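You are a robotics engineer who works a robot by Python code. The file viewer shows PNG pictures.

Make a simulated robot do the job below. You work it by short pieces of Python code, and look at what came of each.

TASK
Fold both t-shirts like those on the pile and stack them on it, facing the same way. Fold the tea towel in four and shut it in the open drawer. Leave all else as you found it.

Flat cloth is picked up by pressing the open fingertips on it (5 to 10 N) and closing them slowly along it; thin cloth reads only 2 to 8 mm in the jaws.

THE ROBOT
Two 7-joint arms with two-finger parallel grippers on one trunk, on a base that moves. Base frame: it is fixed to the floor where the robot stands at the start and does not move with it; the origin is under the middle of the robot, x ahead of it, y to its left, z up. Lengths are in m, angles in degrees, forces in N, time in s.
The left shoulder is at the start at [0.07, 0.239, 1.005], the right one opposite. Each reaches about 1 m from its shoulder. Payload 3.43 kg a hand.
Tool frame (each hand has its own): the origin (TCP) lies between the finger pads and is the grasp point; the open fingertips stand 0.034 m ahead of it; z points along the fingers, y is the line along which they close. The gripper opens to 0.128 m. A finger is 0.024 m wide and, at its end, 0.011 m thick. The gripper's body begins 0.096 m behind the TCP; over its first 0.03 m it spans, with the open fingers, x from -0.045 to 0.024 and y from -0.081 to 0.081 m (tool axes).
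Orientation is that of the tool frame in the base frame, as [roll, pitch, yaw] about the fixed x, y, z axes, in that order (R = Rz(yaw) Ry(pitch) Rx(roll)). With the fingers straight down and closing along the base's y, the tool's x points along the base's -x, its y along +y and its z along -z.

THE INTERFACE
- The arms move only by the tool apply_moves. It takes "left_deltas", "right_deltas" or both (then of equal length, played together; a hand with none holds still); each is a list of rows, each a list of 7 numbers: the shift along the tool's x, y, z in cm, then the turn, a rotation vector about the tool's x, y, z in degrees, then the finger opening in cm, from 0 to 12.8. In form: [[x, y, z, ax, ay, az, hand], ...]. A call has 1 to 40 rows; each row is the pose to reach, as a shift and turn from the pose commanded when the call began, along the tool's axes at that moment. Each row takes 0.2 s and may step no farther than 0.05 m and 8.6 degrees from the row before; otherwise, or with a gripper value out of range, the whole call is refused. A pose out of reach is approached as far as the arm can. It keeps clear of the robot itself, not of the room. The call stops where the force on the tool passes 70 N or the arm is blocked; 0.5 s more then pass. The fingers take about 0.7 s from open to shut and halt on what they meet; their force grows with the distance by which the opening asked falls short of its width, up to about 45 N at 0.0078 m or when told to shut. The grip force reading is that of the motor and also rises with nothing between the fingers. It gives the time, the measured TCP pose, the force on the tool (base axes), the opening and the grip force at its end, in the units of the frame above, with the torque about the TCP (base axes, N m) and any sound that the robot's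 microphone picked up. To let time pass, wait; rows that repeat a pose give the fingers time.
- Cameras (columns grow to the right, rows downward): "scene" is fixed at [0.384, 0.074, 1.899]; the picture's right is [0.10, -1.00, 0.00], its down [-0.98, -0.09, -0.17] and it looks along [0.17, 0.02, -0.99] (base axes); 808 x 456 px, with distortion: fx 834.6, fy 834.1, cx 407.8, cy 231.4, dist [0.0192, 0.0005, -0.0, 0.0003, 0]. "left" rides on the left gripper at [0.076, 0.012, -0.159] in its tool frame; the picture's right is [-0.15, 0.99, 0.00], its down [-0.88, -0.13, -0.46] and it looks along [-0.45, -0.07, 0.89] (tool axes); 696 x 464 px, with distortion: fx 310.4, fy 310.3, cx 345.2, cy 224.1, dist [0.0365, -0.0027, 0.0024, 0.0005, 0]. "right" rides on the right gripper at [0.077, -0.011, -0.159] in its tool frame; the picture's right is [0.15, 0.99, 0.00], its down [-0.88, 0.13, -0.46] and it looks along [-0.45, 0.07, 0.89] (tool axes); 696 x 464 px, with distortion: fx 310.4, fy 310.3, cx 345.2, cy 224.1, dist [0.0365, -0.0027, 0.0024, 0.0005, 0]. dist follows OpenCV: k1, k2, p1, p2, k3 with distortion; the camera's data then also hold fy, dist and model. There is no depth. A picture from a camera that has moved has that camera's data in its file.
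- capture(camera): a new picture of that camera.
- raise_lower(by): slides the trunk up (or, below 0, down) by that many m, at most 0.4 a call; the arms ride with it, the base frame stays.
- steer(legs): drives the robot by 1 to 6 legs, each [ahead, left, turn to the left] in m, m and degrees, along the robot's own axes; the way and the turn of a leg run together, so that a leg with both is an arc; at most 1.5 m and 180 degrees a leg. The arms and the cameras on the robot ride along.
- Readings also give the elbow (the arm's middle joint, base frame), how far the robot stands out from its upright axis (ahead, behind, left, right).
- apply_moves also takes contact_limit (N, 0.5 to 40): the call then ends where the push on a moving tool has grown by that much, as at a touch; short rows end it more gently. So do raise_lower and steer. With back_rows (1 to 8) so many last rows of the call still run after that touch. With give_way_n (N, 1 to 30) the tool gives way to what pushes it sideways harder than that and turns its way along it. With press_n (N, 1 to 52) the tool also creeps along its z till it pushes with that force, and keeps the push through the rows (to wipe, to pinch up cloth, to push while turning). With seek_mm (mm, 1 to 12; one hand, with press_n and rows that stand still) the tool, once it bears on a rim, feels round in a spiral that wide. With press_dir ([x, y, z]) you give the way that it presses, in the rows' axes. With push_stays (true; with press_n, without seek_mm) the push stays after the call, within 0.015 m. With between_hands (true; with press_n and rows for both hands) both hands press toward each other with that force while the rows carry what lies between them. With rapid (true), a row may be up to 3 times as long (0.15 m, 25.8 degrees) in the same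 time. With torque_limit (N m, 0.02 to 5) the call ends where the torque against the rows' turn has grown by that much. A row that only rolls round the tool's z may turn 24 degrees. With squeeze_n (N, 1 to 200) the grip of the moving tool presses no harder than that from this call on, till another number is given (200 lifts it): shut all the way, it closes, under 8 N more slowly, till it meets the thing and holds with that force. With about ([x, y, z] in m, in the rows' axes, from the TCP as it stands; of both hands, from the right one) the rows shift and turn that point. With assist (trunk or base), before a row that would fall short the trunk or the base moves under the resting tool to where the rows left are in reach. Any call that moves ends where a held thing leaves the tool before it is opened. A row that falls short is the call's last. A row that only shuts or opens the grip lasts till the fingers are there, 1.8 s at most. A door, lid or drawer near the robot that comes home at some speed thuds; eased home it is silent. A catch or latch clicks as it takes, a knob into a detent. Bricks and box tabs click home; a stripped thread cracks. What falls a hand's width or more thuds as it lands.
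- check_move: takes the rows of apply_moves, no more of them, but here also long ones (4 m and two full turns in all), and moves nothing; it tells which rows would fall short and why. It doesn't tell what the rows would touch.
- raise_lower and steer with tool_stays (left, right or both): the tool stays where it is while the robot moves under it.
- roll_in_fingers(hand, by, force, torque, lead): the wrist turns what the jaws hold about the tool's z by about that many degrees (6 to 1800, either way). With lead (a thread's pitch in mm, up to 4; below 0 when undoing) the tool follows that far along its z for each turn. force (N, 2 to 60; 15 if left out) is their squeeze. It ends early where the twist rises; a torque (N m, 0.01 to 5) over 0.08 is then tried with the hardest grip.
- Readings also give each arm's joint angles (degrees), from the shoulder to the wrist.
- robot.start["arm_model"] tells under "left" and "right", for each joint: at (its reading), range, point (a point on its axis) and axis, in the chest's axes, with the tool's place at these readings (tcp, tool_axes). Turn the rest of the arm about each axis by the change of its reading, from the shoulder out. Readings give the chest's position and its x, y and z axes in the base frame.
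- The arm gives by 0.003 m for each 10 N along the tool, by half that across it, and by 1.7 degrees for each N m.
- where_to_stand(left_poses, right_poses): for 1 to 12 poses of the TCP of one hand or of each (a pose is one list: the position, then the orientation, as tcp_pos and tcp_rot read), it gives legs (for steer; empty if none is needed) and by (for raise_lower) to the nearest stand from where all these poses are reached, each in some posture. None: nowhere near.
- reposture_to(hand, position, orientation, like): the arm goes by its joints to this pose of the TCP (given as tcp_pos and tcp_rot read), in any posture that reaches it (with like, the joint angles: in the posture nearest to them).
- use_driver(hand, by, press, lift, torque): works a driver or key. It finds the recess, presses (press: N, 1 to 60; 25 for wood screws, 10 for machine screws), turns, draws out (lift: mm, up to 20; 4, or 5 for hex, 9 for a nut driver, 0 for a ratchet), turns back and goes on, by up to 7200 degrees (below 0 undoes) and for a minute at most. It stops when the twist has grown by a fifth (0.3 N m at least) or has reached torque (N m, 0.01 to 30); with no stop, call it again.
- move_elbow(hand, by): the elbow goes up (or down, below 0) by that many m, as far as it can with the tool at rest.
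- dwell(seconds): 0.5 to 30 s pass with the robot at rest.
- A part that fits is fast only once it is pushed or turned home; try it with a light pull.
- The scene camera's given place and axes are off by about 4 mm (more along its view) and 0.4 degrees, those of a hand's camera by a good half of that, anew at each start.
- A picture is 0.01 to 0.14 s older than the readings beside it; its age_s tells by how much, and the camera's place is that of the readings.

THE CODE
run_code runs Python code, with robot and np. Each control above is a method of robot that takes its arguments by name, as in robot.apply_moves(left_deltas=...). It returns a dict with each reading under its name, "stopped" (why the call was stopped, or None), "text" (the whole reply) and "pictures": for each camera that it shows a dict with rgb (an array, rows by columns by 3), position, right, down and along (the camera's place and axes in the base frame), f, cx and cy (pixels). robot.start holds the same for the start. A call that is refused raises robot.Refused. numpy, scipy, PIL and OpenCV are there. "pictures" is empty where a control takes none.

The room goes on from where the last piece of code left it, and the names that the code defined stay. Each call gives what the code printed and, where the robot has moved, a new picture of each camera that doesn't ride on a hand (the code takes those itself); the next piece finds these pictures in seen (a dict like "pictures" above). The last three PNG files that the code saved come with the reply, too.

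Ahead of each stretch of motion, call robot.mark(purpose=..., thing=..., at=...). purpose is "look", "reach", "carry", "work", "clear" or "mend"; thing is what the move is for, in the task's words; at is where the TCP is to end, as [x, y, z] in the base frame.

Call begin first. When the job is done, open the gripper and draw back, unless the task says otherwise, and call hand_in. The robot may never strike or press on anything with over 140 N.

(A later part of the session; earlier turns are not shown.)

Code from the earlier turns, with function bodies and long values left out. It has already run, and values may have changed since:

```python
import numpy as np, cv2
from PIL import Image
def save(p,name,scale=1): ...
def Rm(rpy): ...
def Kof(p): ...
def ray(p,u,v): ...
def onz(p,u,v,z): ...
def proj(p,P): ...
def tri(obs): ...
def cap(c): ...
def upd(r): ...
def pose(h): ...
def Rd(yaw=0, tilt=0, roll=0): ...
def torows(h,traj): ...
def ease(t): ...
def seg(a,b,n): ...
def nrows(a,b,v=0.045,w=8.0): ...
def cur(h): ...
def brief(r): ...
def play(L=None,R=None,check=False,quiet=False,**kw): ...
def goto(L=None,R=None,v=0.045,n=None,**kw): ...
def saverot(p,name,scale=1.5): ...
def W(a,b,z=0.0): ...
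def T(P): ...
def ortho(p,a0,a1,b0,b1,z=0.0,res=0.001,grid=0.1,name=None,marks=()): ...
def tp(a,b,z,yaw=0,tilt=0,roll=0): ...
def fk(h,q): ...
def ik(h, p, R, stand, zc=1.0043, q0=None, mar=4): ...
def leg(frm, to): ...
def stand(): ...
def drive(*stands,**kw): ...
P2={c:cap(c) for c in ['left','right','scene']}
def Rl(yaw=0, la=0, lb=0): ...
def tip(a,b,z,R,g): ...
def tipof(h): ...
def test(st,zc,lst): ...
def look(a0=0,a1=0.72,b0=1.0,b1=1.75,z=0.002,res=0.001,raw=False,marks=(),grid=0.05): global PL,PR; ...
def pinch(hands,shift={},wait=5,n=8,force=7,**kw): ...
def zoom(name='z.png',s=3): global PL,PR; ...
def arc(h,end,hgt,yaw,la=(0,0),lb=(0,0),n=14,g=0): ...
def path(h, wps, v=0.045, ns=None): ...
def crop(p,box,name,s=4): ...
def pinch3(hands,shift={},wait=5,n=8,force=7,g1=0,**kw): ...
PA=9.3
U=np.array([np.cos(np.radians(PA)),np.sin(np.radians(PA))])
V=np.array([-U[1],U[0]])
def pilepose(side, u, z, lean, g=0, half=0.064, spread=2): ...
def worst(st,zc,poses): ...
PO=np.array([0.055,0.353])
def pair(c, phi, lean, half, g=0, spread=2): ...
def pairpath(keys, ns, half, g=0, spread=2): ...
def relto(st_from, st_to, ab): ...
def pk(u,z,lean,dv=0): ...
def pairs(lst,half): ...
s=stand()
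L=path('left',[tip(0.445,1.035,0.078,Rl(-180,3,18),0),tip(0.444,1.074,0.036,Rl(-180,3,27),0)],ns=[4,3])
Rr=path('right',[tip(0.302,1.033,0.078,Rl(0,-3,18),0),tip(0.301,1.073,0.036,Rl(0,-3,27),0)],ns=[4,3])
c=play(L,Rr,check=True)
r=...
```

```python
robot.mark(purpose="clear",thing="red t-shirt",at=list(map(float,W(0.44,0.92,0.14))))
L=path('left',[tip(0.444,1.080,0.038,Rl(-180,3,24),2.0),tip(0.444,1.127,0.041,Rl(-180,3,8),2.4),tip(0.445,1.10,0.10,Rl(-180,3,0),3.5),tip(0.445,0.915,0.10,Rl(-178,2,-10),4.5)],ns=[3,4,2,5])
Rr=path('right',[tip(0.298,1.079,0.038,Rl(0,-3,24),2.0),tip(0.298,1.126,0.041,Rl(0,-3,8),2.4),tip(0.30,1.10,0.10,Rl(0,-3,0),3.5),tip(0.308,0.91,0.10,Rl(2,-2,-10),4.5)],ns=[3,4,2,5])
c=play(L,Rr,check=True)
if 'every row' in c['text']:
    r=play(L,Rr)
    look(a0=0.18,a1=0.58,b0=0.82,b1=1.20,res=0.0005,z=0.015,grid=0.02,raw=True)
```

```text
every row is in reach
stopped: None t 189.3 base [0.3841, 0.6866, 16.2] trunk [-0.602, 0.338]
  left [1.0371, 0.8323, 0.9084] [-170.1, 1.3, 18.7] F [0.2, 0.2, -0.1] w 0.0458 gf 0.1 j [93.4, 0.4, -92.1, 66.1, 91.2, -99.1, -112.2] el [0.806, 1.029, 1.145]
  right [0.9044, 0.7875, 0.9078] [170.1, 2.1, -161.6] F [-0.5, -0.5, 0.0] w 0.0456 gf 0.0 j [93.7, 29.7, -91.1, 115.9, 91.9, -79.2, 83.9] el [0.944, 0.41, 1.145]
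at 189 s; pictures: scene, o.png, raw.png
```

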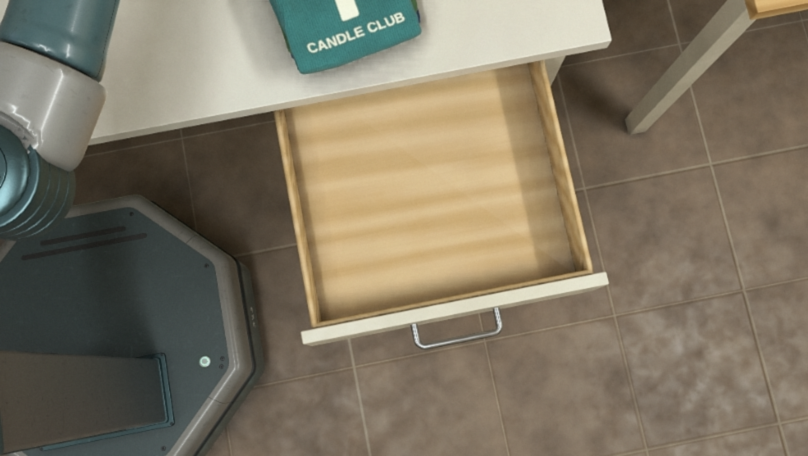

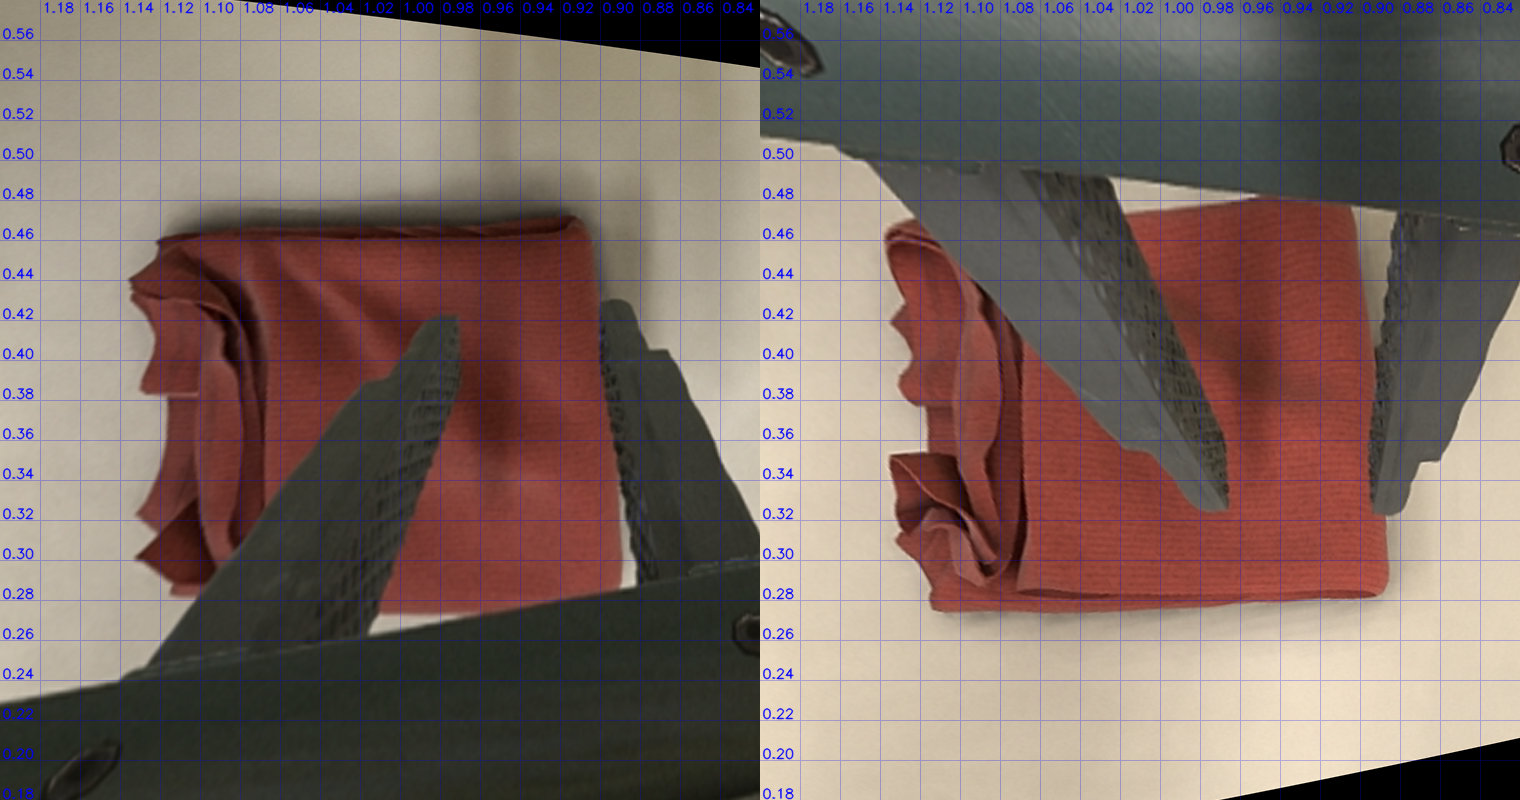

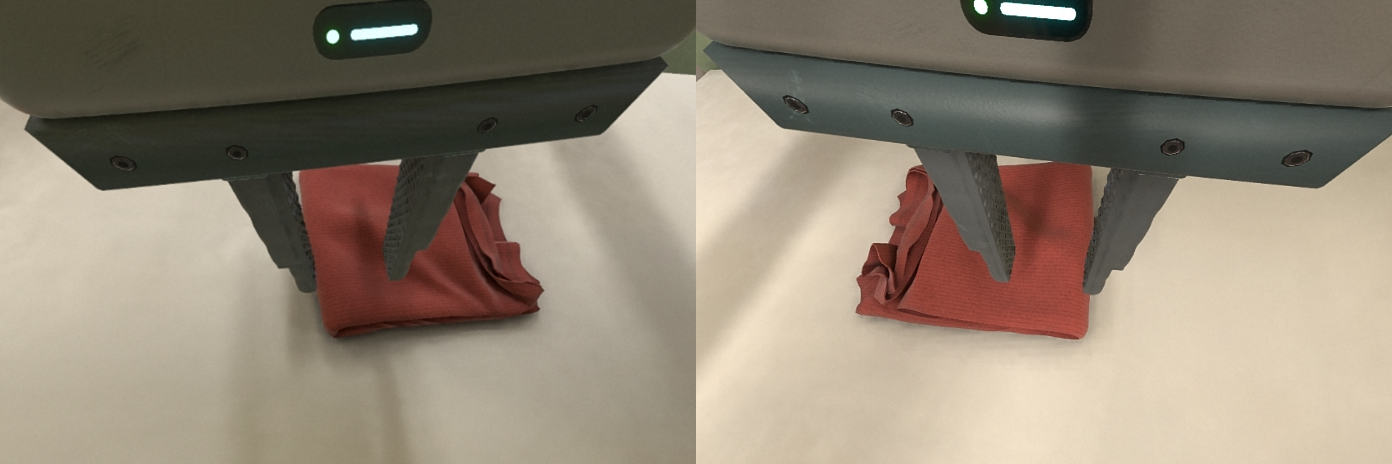

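```python
robot.mark(purpose="reach",thing="folded red t-shirt",at=list(map(float,W(0.44,0.905,0.05))))
Lt=tip(0.439,0.918,0.021,Rl(-174.5,0,-22),4.5); Rt=tip(0.309,0.904,0.021,Rl(5.5,-2,-22),4.5)
c=goto(Lt,Rt,n=5,check=True)
if 'every row' in c['text']:
    r=goto(Lt,Rt,n=5,quiet=True)
    zoom('z0.png')
    r=pinch3(['left','right'],{'left':(0,0.007,-0.004),'right':(0,0.007,-0.004)},wait=3,n=9,force=5)
    zoom()
```

```text
every row is in reach
stopped: None t 199.8 base [0.3841, 0.6866, 16.2] trunk [-0.602, 0.338]
  left [1.0275, 0.8337, 0.8216] [-157.7, -1.9, 22.0] F [-0.7, 0.8, 5.4] w 0.0084 gf 27.4 j [87.5, -5.9, -99.9, 60.8, 83.9, -101.0, -107.3] el [0.813, 0.983, 1.097]
  right [0.9064, 0.7831, 0.8209] [157.9, 4.2, -158.6] F [-0.3, -0.4, 5.2] w 0.0086 gf 22.8 j [81.6, 36.7, -92.4, 117.2, 82.1, -64.1, 74.6] el [0.93, 0.358, 1.067]
left tip [0.4378 0.9268 0.0152]
right tip [0.3087 0.9127 0.0145]
at 200 s; pictures: scene, z0.png, z.png
```

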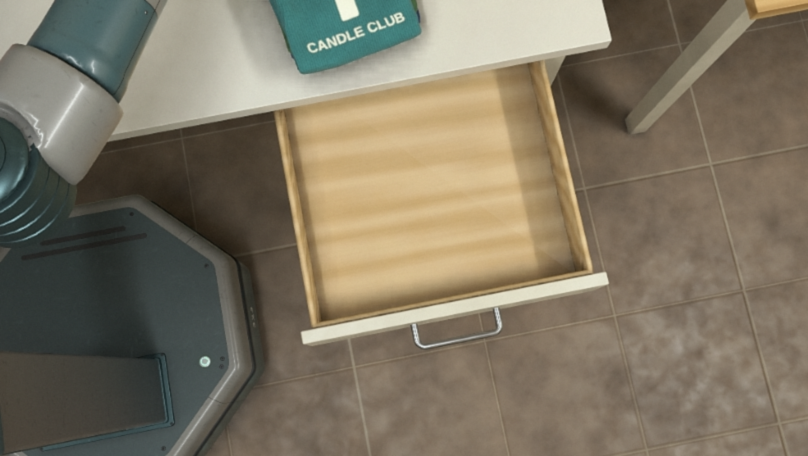

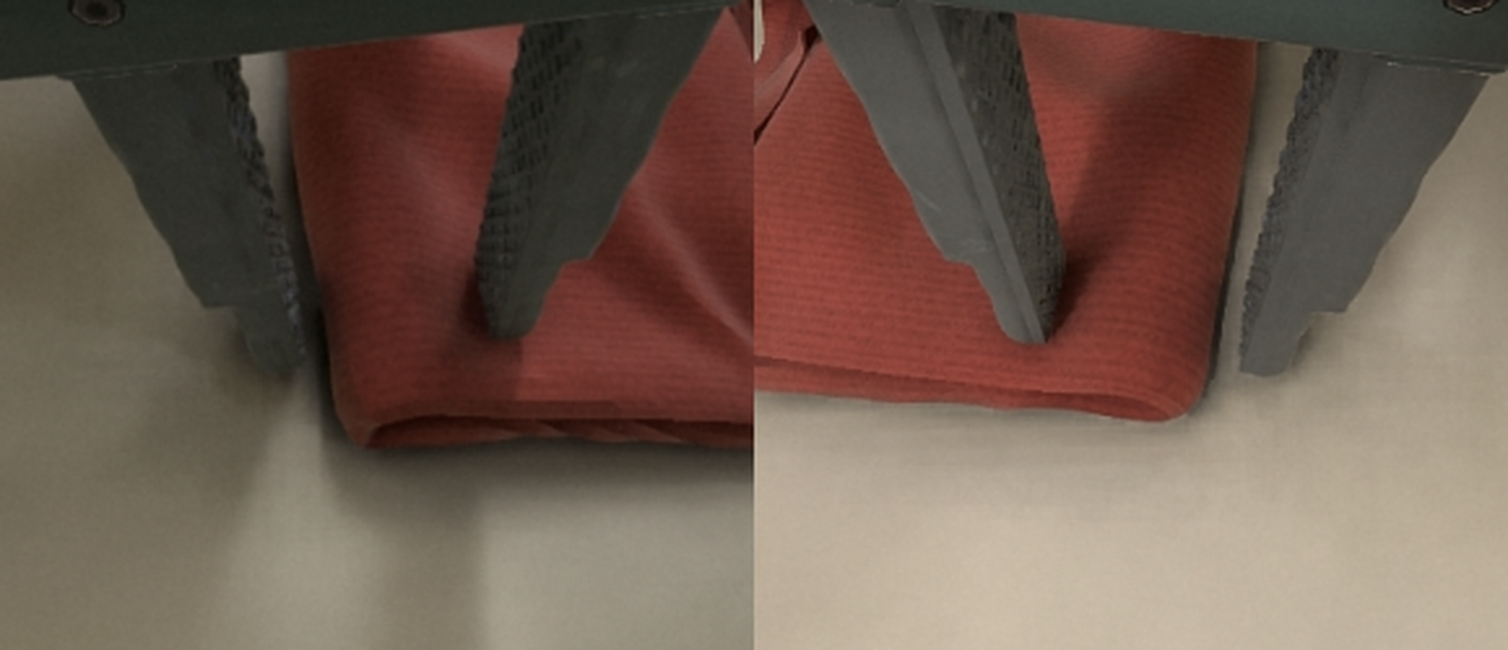

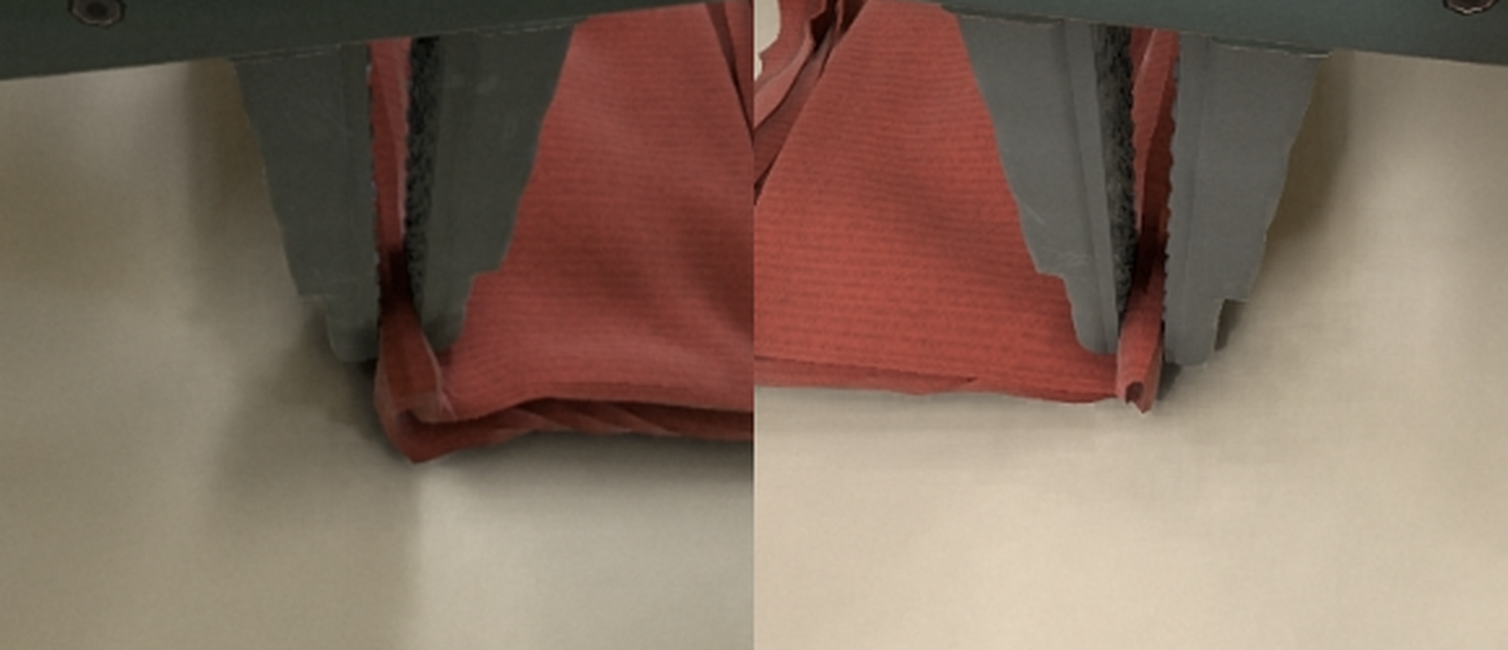

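```python
SP=(-0.28,0.71,-29.5)
tl,tr_=tipof('left'),tipof('right'); c0=(tl+tr_)/2; half=np.linalg.norm((tl-tr_)[:2])/2; print(c0,half)
ab=relto(stand(),SP,PO+0.28*U); print(ab)
PH=PA-2
keys=[[*c0,-84,-22],[c0[0]-0.003,c0[1]+0.03,0.09,-84,-14],[c0[0]-0.01,c0[1]+0.10,0.27,-80,0],[ab[0],ab[1],0.37,PH+29.5+stand()[2],10]]
L,Rr=pairpath(keys,[4,7,23],half)
c=play(L,Rr,check=True)
if 'every row' in c['text']:
    robot.mark(purpose="carry",thing="folded red t-shirt",at=list(map(float,W(0.07,0.42,0.12))))
    r=play(L,Rr)
    r=drive(SP)
    tl,tr_=tipof('left'),tipof('right'); c0=(tl+tr_)/2; d=tl-tr_; phi0=np.degrees(np.arctan2(d[1],d[0]))-90; print(c0,phi0)
    look(a0=-0.05,a1=0.55,b0=0.1,b1=0.65,z=0.06,raw=True,res=0.00075)
```

```text
[0.3732 0.9197 0.0148] 0.06492499552519933
[0.465  0.9816]
every row is in reach
stopped: None t 208.1 base [0.384, 0.6866, 16.2] trunk [-0.602, 0.338]
  left [0.9773, 0.9428, 1.1752] [170.4, 2.3, 142.3] F [1.3, 0.3, -1.4] w 0.0071 gf 22.2 j [120.5, 18.9, -92.6, 81.7, 107.4, -100.5, 9.3] el [0.701, 1.142, 1.331]
  right [1.0847, 0.8629, 1.1761] [-170.2, 1.6, -37.3] F [-1.5, 0.6, 0.3] w 0.0078 gf 18.1 j [110.7, 9.7, -79.4, 57.5, 99.3, -102.4, -74.9] el [0.914, 0.55, 1.278]
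stopped: None t 210.4 base [0.4019, 0.4337, -12.8] trunk [-0.601, 0.339]
  left [1.0405, 0.3707, 1.175] [170.1, 2.0, 113.8] F [0.9, -0.3, -0.8] w 0.0071 gf 22.0 j [120.5, 18.7, -92.7, 81.6, 107.3, -100.6, 9.7] el [0.895, 0.678, 1.331]
  right [1.0953, 0.2489, 1.1763] [-170.2, 1.9, -65.8] F [-0.7, 0.2, -0.3] w 0.0078 gf 19.6 j [110.7, 9.7, -79.3, 57.4, 99.5, -102.5, -75.4] el [0.795, 0.059, 1.278]
stand [ -0.2757   0.7086 -29.35  ]
[0.3332 0.4008 0.3672] 7.652354598211744
at 210 s; pictures: scene, o.png, raw.png
```

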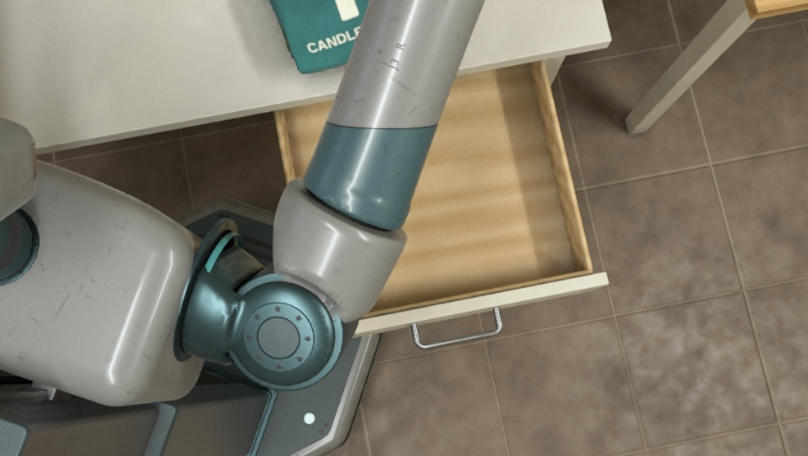

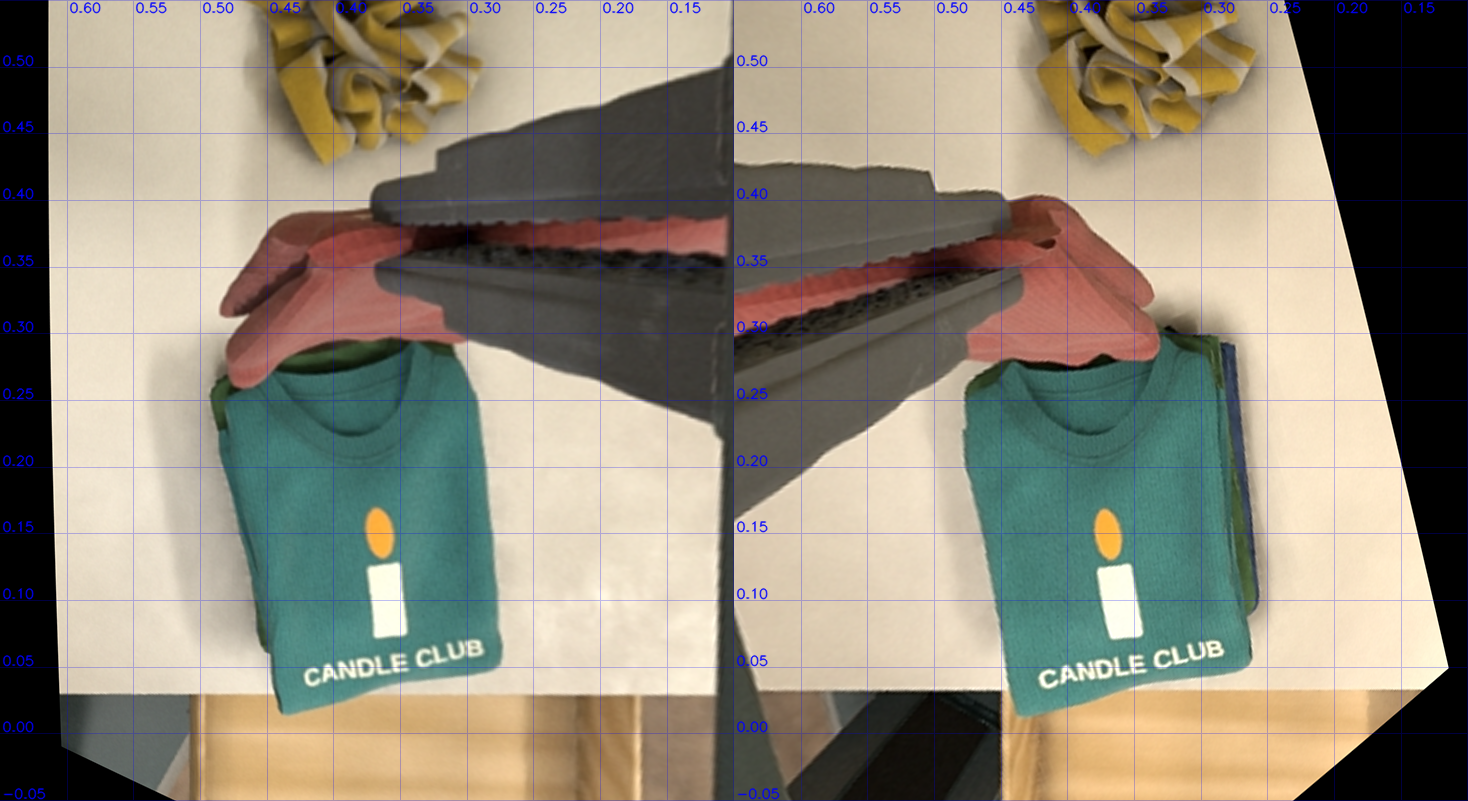

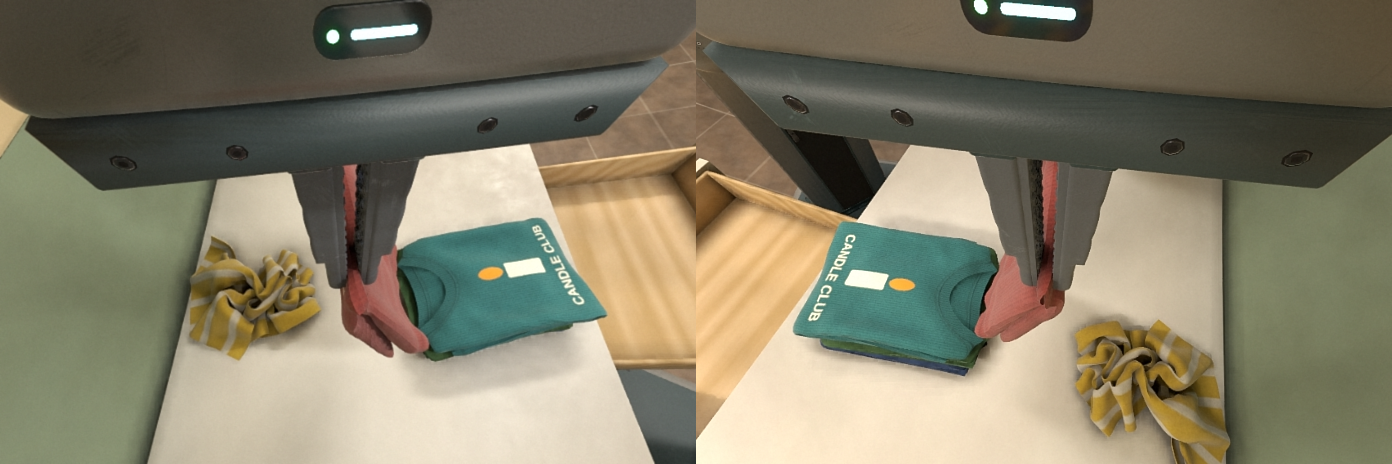

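```python
def pk(u,z,lean,dv=0): return [*(PO+u*U+dv*V),z,PH,lean]
keys=[[*c0,phi0,10],pk(0.325,0.31,14),pk(0.322,0.246,15),pk(0.23,0.255,14),pk(0.15,0.226,17)]
L,Rr=pairpath(keys,[3,3,5,4],half)
keys2=[pk(0.15,0.226,17),pk(0.085,0.17,24),pk(0.04,0.115,30),pk(0.02,0.088,33)]
L2,R2=pairpath(keys2,[4,4,3],half)
c=play(L+L2,Rr+R2,check=True)
if 'every row' in c['text']:
    r=play(L,Rr)
    look(a0=-0.05,a1=0.55,b0=0.1,b1=0.65,z=0.06,raw=True,res=0.00075)
```

```text
every row is in reach
stopped: None t 217.0 base [0.402, 0.4338, -12.8] trunk [-0.601, 0.339]
  left [0.9197, 0.3094, 1.0331] [163.2, 2.2, 113.7] F [1.5, 0.1, -0.6] w 0.0071 gf 22.1 j [114.8, 11.7, -96.4, 108.1, 98.4, -91.0, 41.1] el [0.912, 0.622, 1.297]
  right [0.9725, 0.1886, 1.0333] [-162.8, 2.0, -65.8] F [-0.1, 0.8, -0.1] w 0.0078 gf 18.4 j [98.9, 36.2, -80.0, 107.3, 92.8, -87.2, -54.3] el [0.717, -0.113, 1.183]
at 217 s; pictures: scene, o.png, raw.png
```

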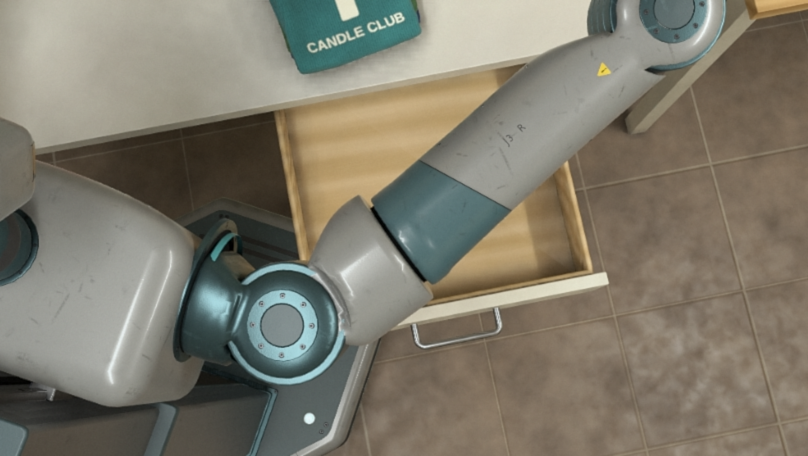

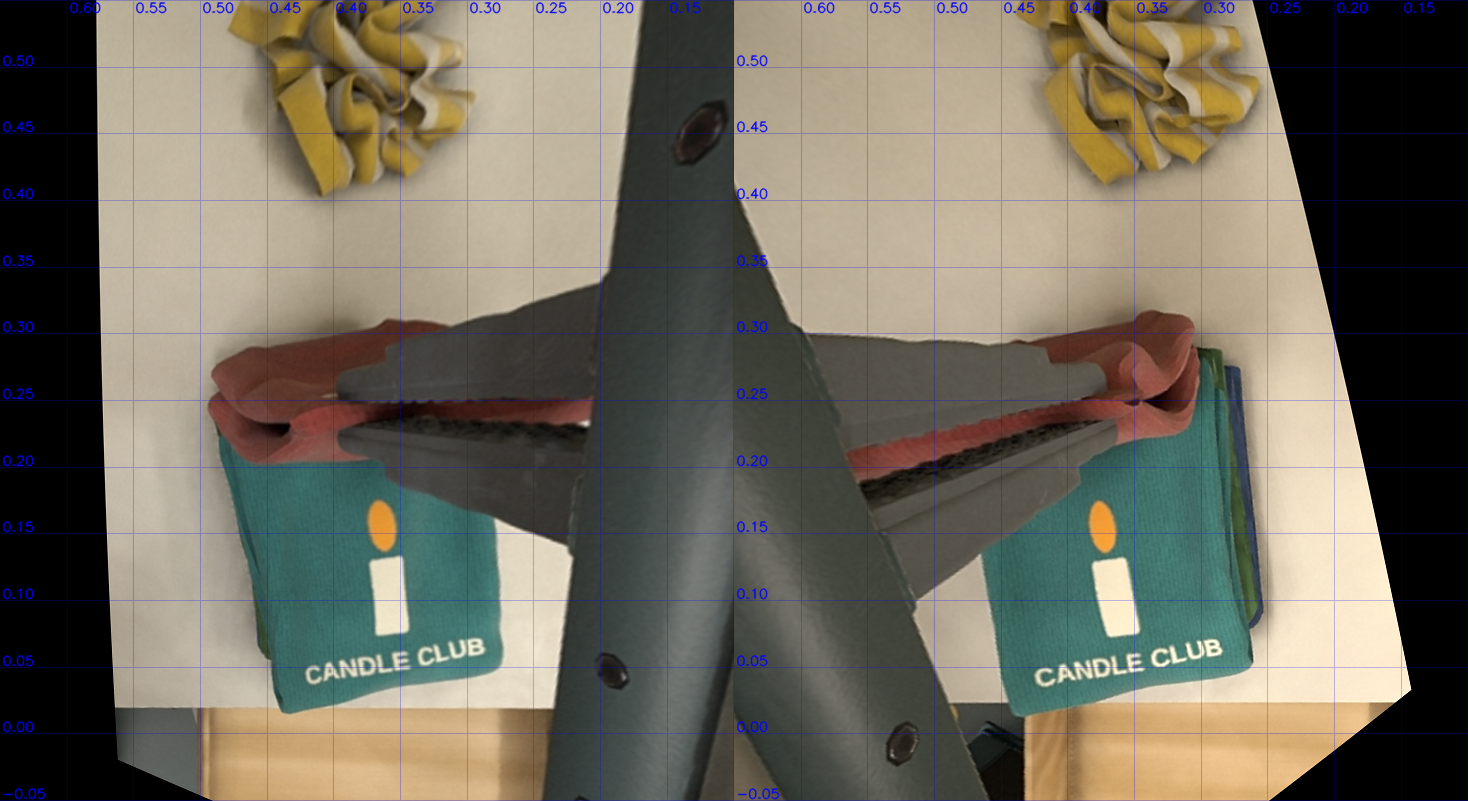

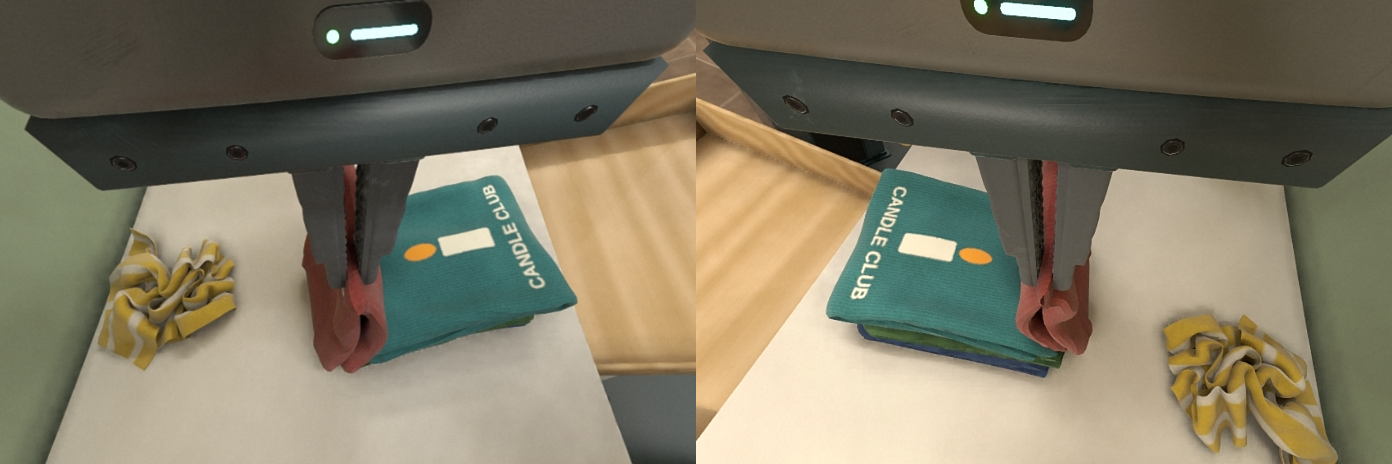

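```python
r=play(L2,R2)
look(a0=-0.05,a1=0.55,b0=0.1,b1=0.65,z=0.085,raw=True,res=0.00075)
```

```text
stopped: None t 219.9 base [0.402, 0.4338, -12.8] trunk [-0.601, 0.339]
  left [0.7948, 0.2495, 0.8917] [146.9, 2.0, 113.3] F [2.9, 0.5, 0.1] w 0.0071 gf 22.0 j [110.1, -15.0, -108.7, 115.1, 86.7, -91.9, 74.2] el [0.866, 0.432, 1.251]
  right [0.8477, 0.128, 0.8918] [-147.3, 1.8, -65.5] F [-0.5, 1.2, 0.9] w 0.0078 gf 18.7 j [78.5, 62.1, -82.2, 139.6, 63.8, -66.9, -45.8] el [0.556, -0.217, 1.081]
at 220 s; pictures: scene, o.png, raw.png
```

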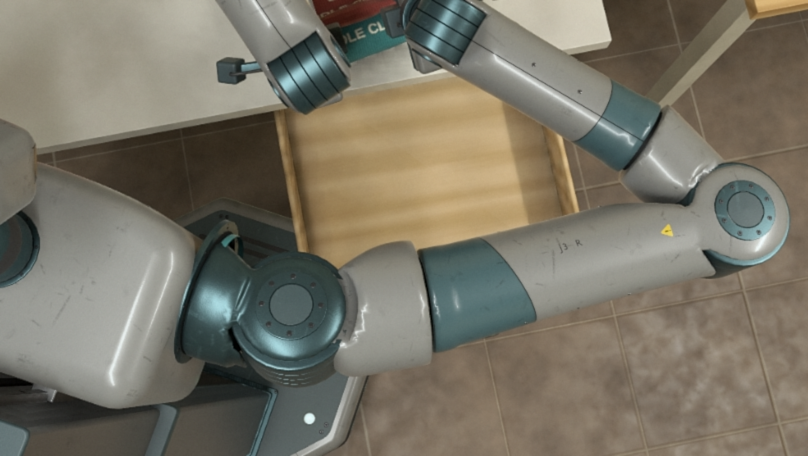

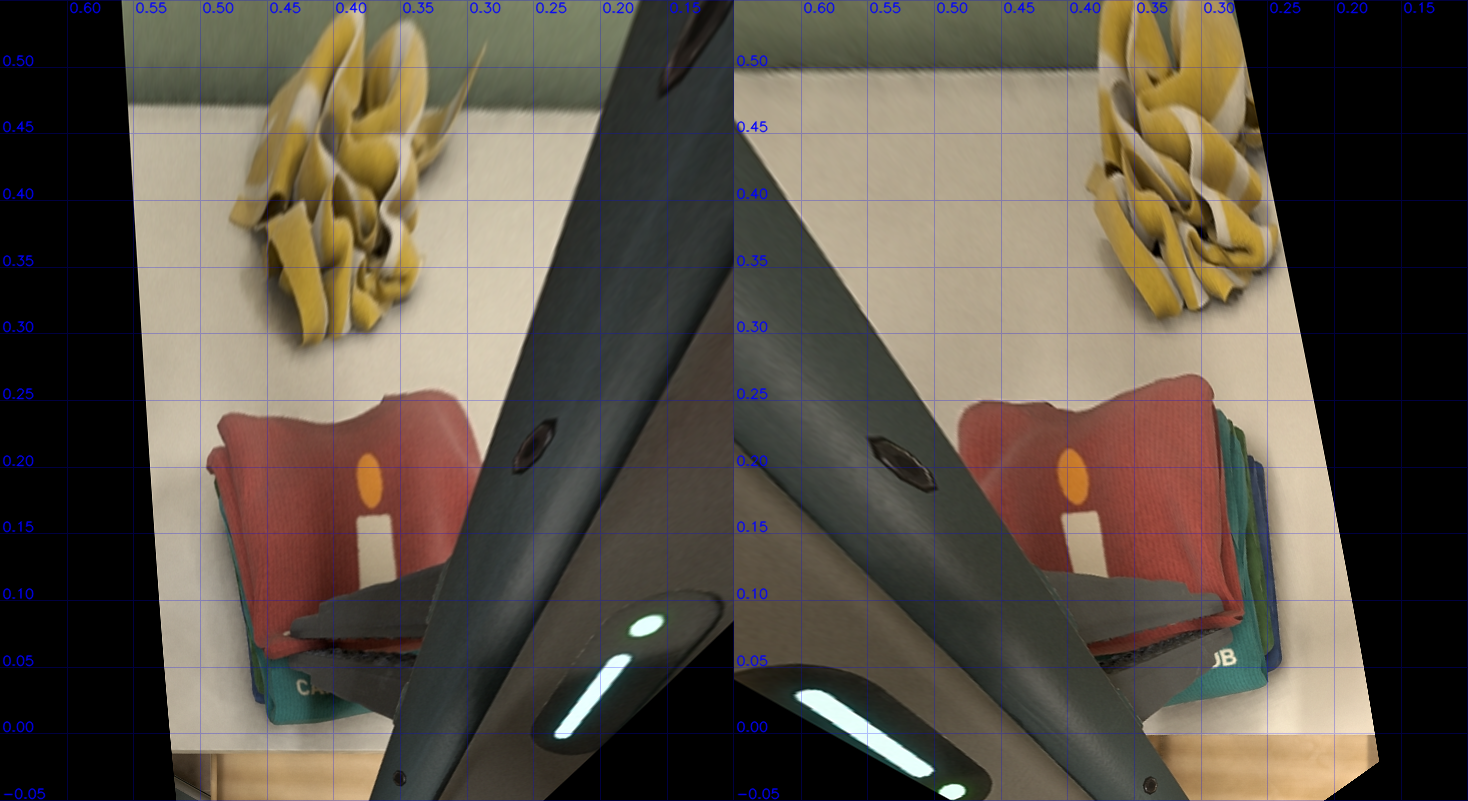

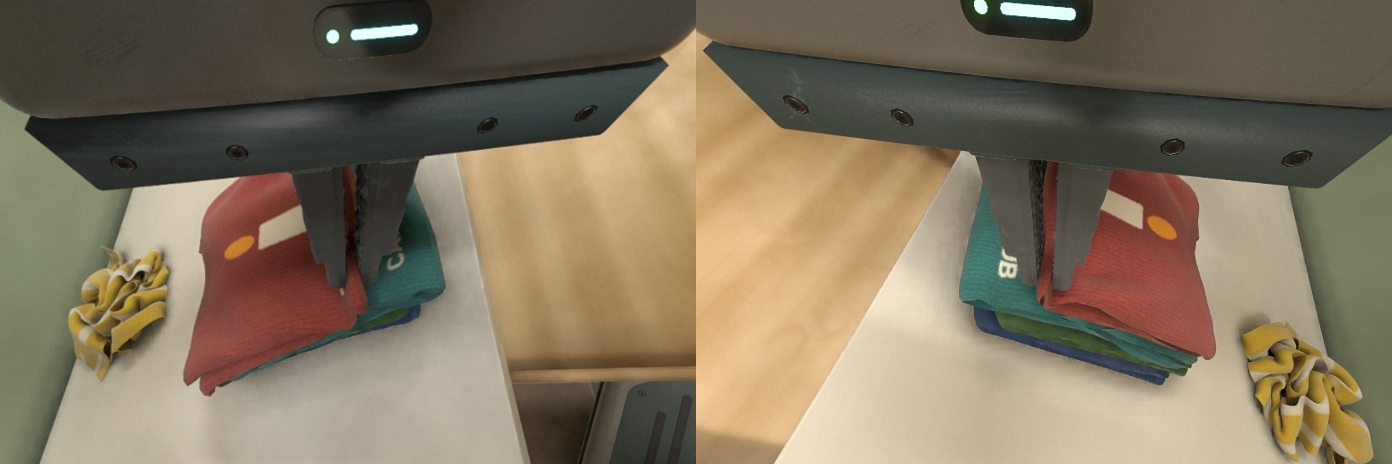

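```python
robot.mark(purpose="clear",thing="red t-shirt on the pile",at=list(map(float,W(0.2,0.50,0.32))))
wl,wr=pairs([(pk(0.012,0.092,31),0),(pk(0.010,0.094,31),2.6),(pk(-0.018,0.11,22),3.0),(pk(-0.02,0.17,10),3.8)],half)
L=path('left',wl+[tip(0.20,0.52,0.29,Rl(-85,0,0),3.8)],ns=[2,3,3,2,7]); Rr=path('right',wr+[tip(0.22,0.27,0.29,Rl(85,0,0),3.8)],ns=[2,3,3,2,7])
c=play(L,Rr,check=True)
if 'every row' in c['text']:
    r=play(L,Rr)
    look(a0=-0.05,a1=0.75,b0=0.1,b1=0.65,z=0.085,raw=True,res=0.00075)
```

```text
every row is in reach
stopped: None t 224.0 base [0.402, 0.4339, -12.8] trunk [-0.601, 0.339]
  left [0.9118, 0.3884, 1.0996] [-180.0, -0.3, 111.7] F [-0.7, 0.1, -0.5] w 0.0382 gf 0.1 j [111.7, 25.0, -83.5, 106.5, 113.4, -99.1, 28.8] el [0.918, 0.721, 1.273]
  right [1.0019, 0.154, 1.0998] [180.0, -0.1, -78.6] F [-1.1, -0.7, -0.2] w 0.0378 gf 0.1 j [109.2, 26.7, -87.3, 82.7, 105.7, -103.1, -55.9] el [0.746, -0.055, 1.254]
at 224 s; pictures: scene, o.png, raw.png
```

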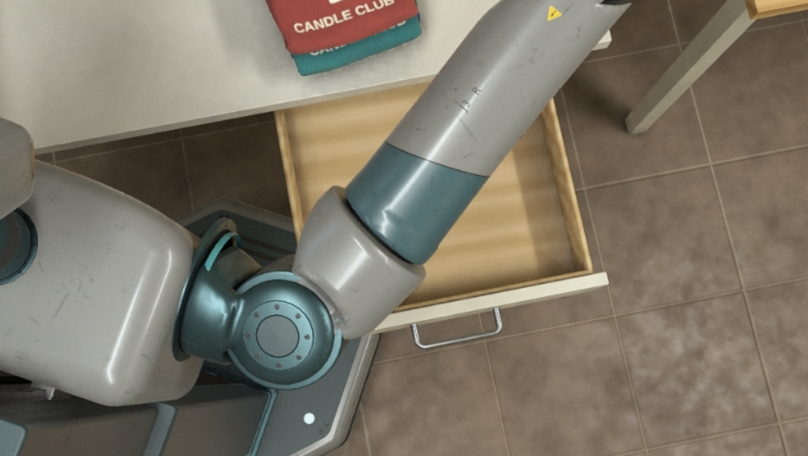

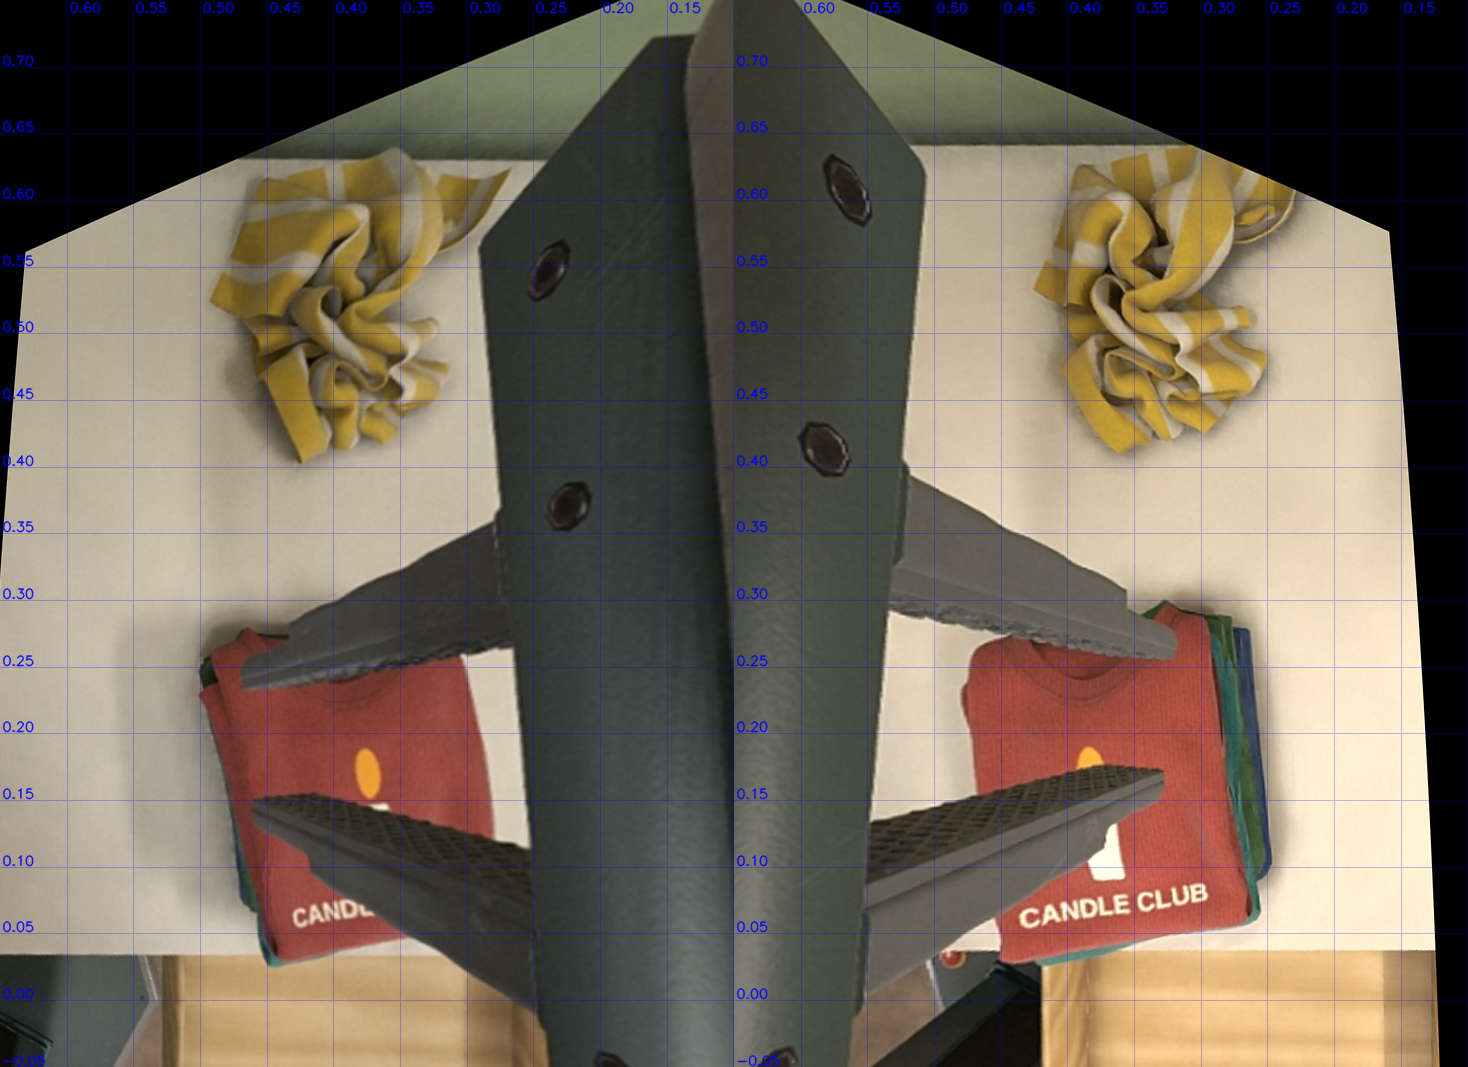

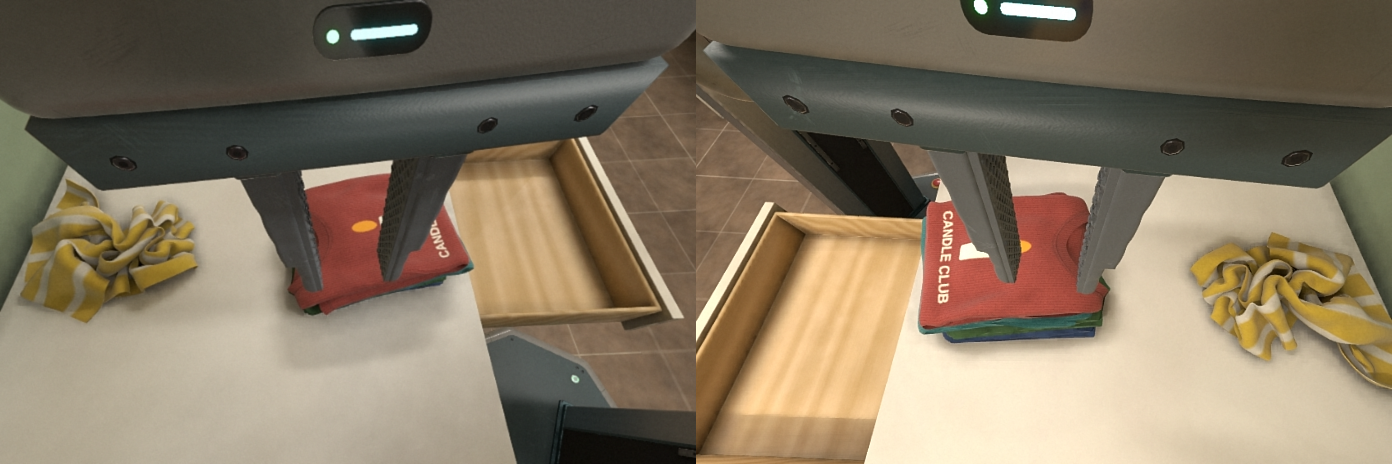

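```python
PT1=(PL,PR)
crop(PL,(10,160,220,340),'c1.png',5); crop(PR,(480,215,696,400),'c2.png',5)
def tr2(pl,ul,vl,pr,ur,vr):
    X,e=tri([(pl,695-ul,463-vl),(pr,695-ur,463-vr)]); return T(X),e
print(tr2(PL,87,322,PR,1271-696,233))
im=Image.fromarray(P2['right']['rgb'][::-1,::-1].copy()).crop((440,200,640,330)); im.resize((1200,780),Image.LANCZOS).save('c3.png')
```

```text
(array([0.5933, 0.4706, 0.0019]), [array([2.2, 0.1]), array([ 1.8, -0.4])])
at 224 s; pictures: c1.png, c2.png, c3.png
```

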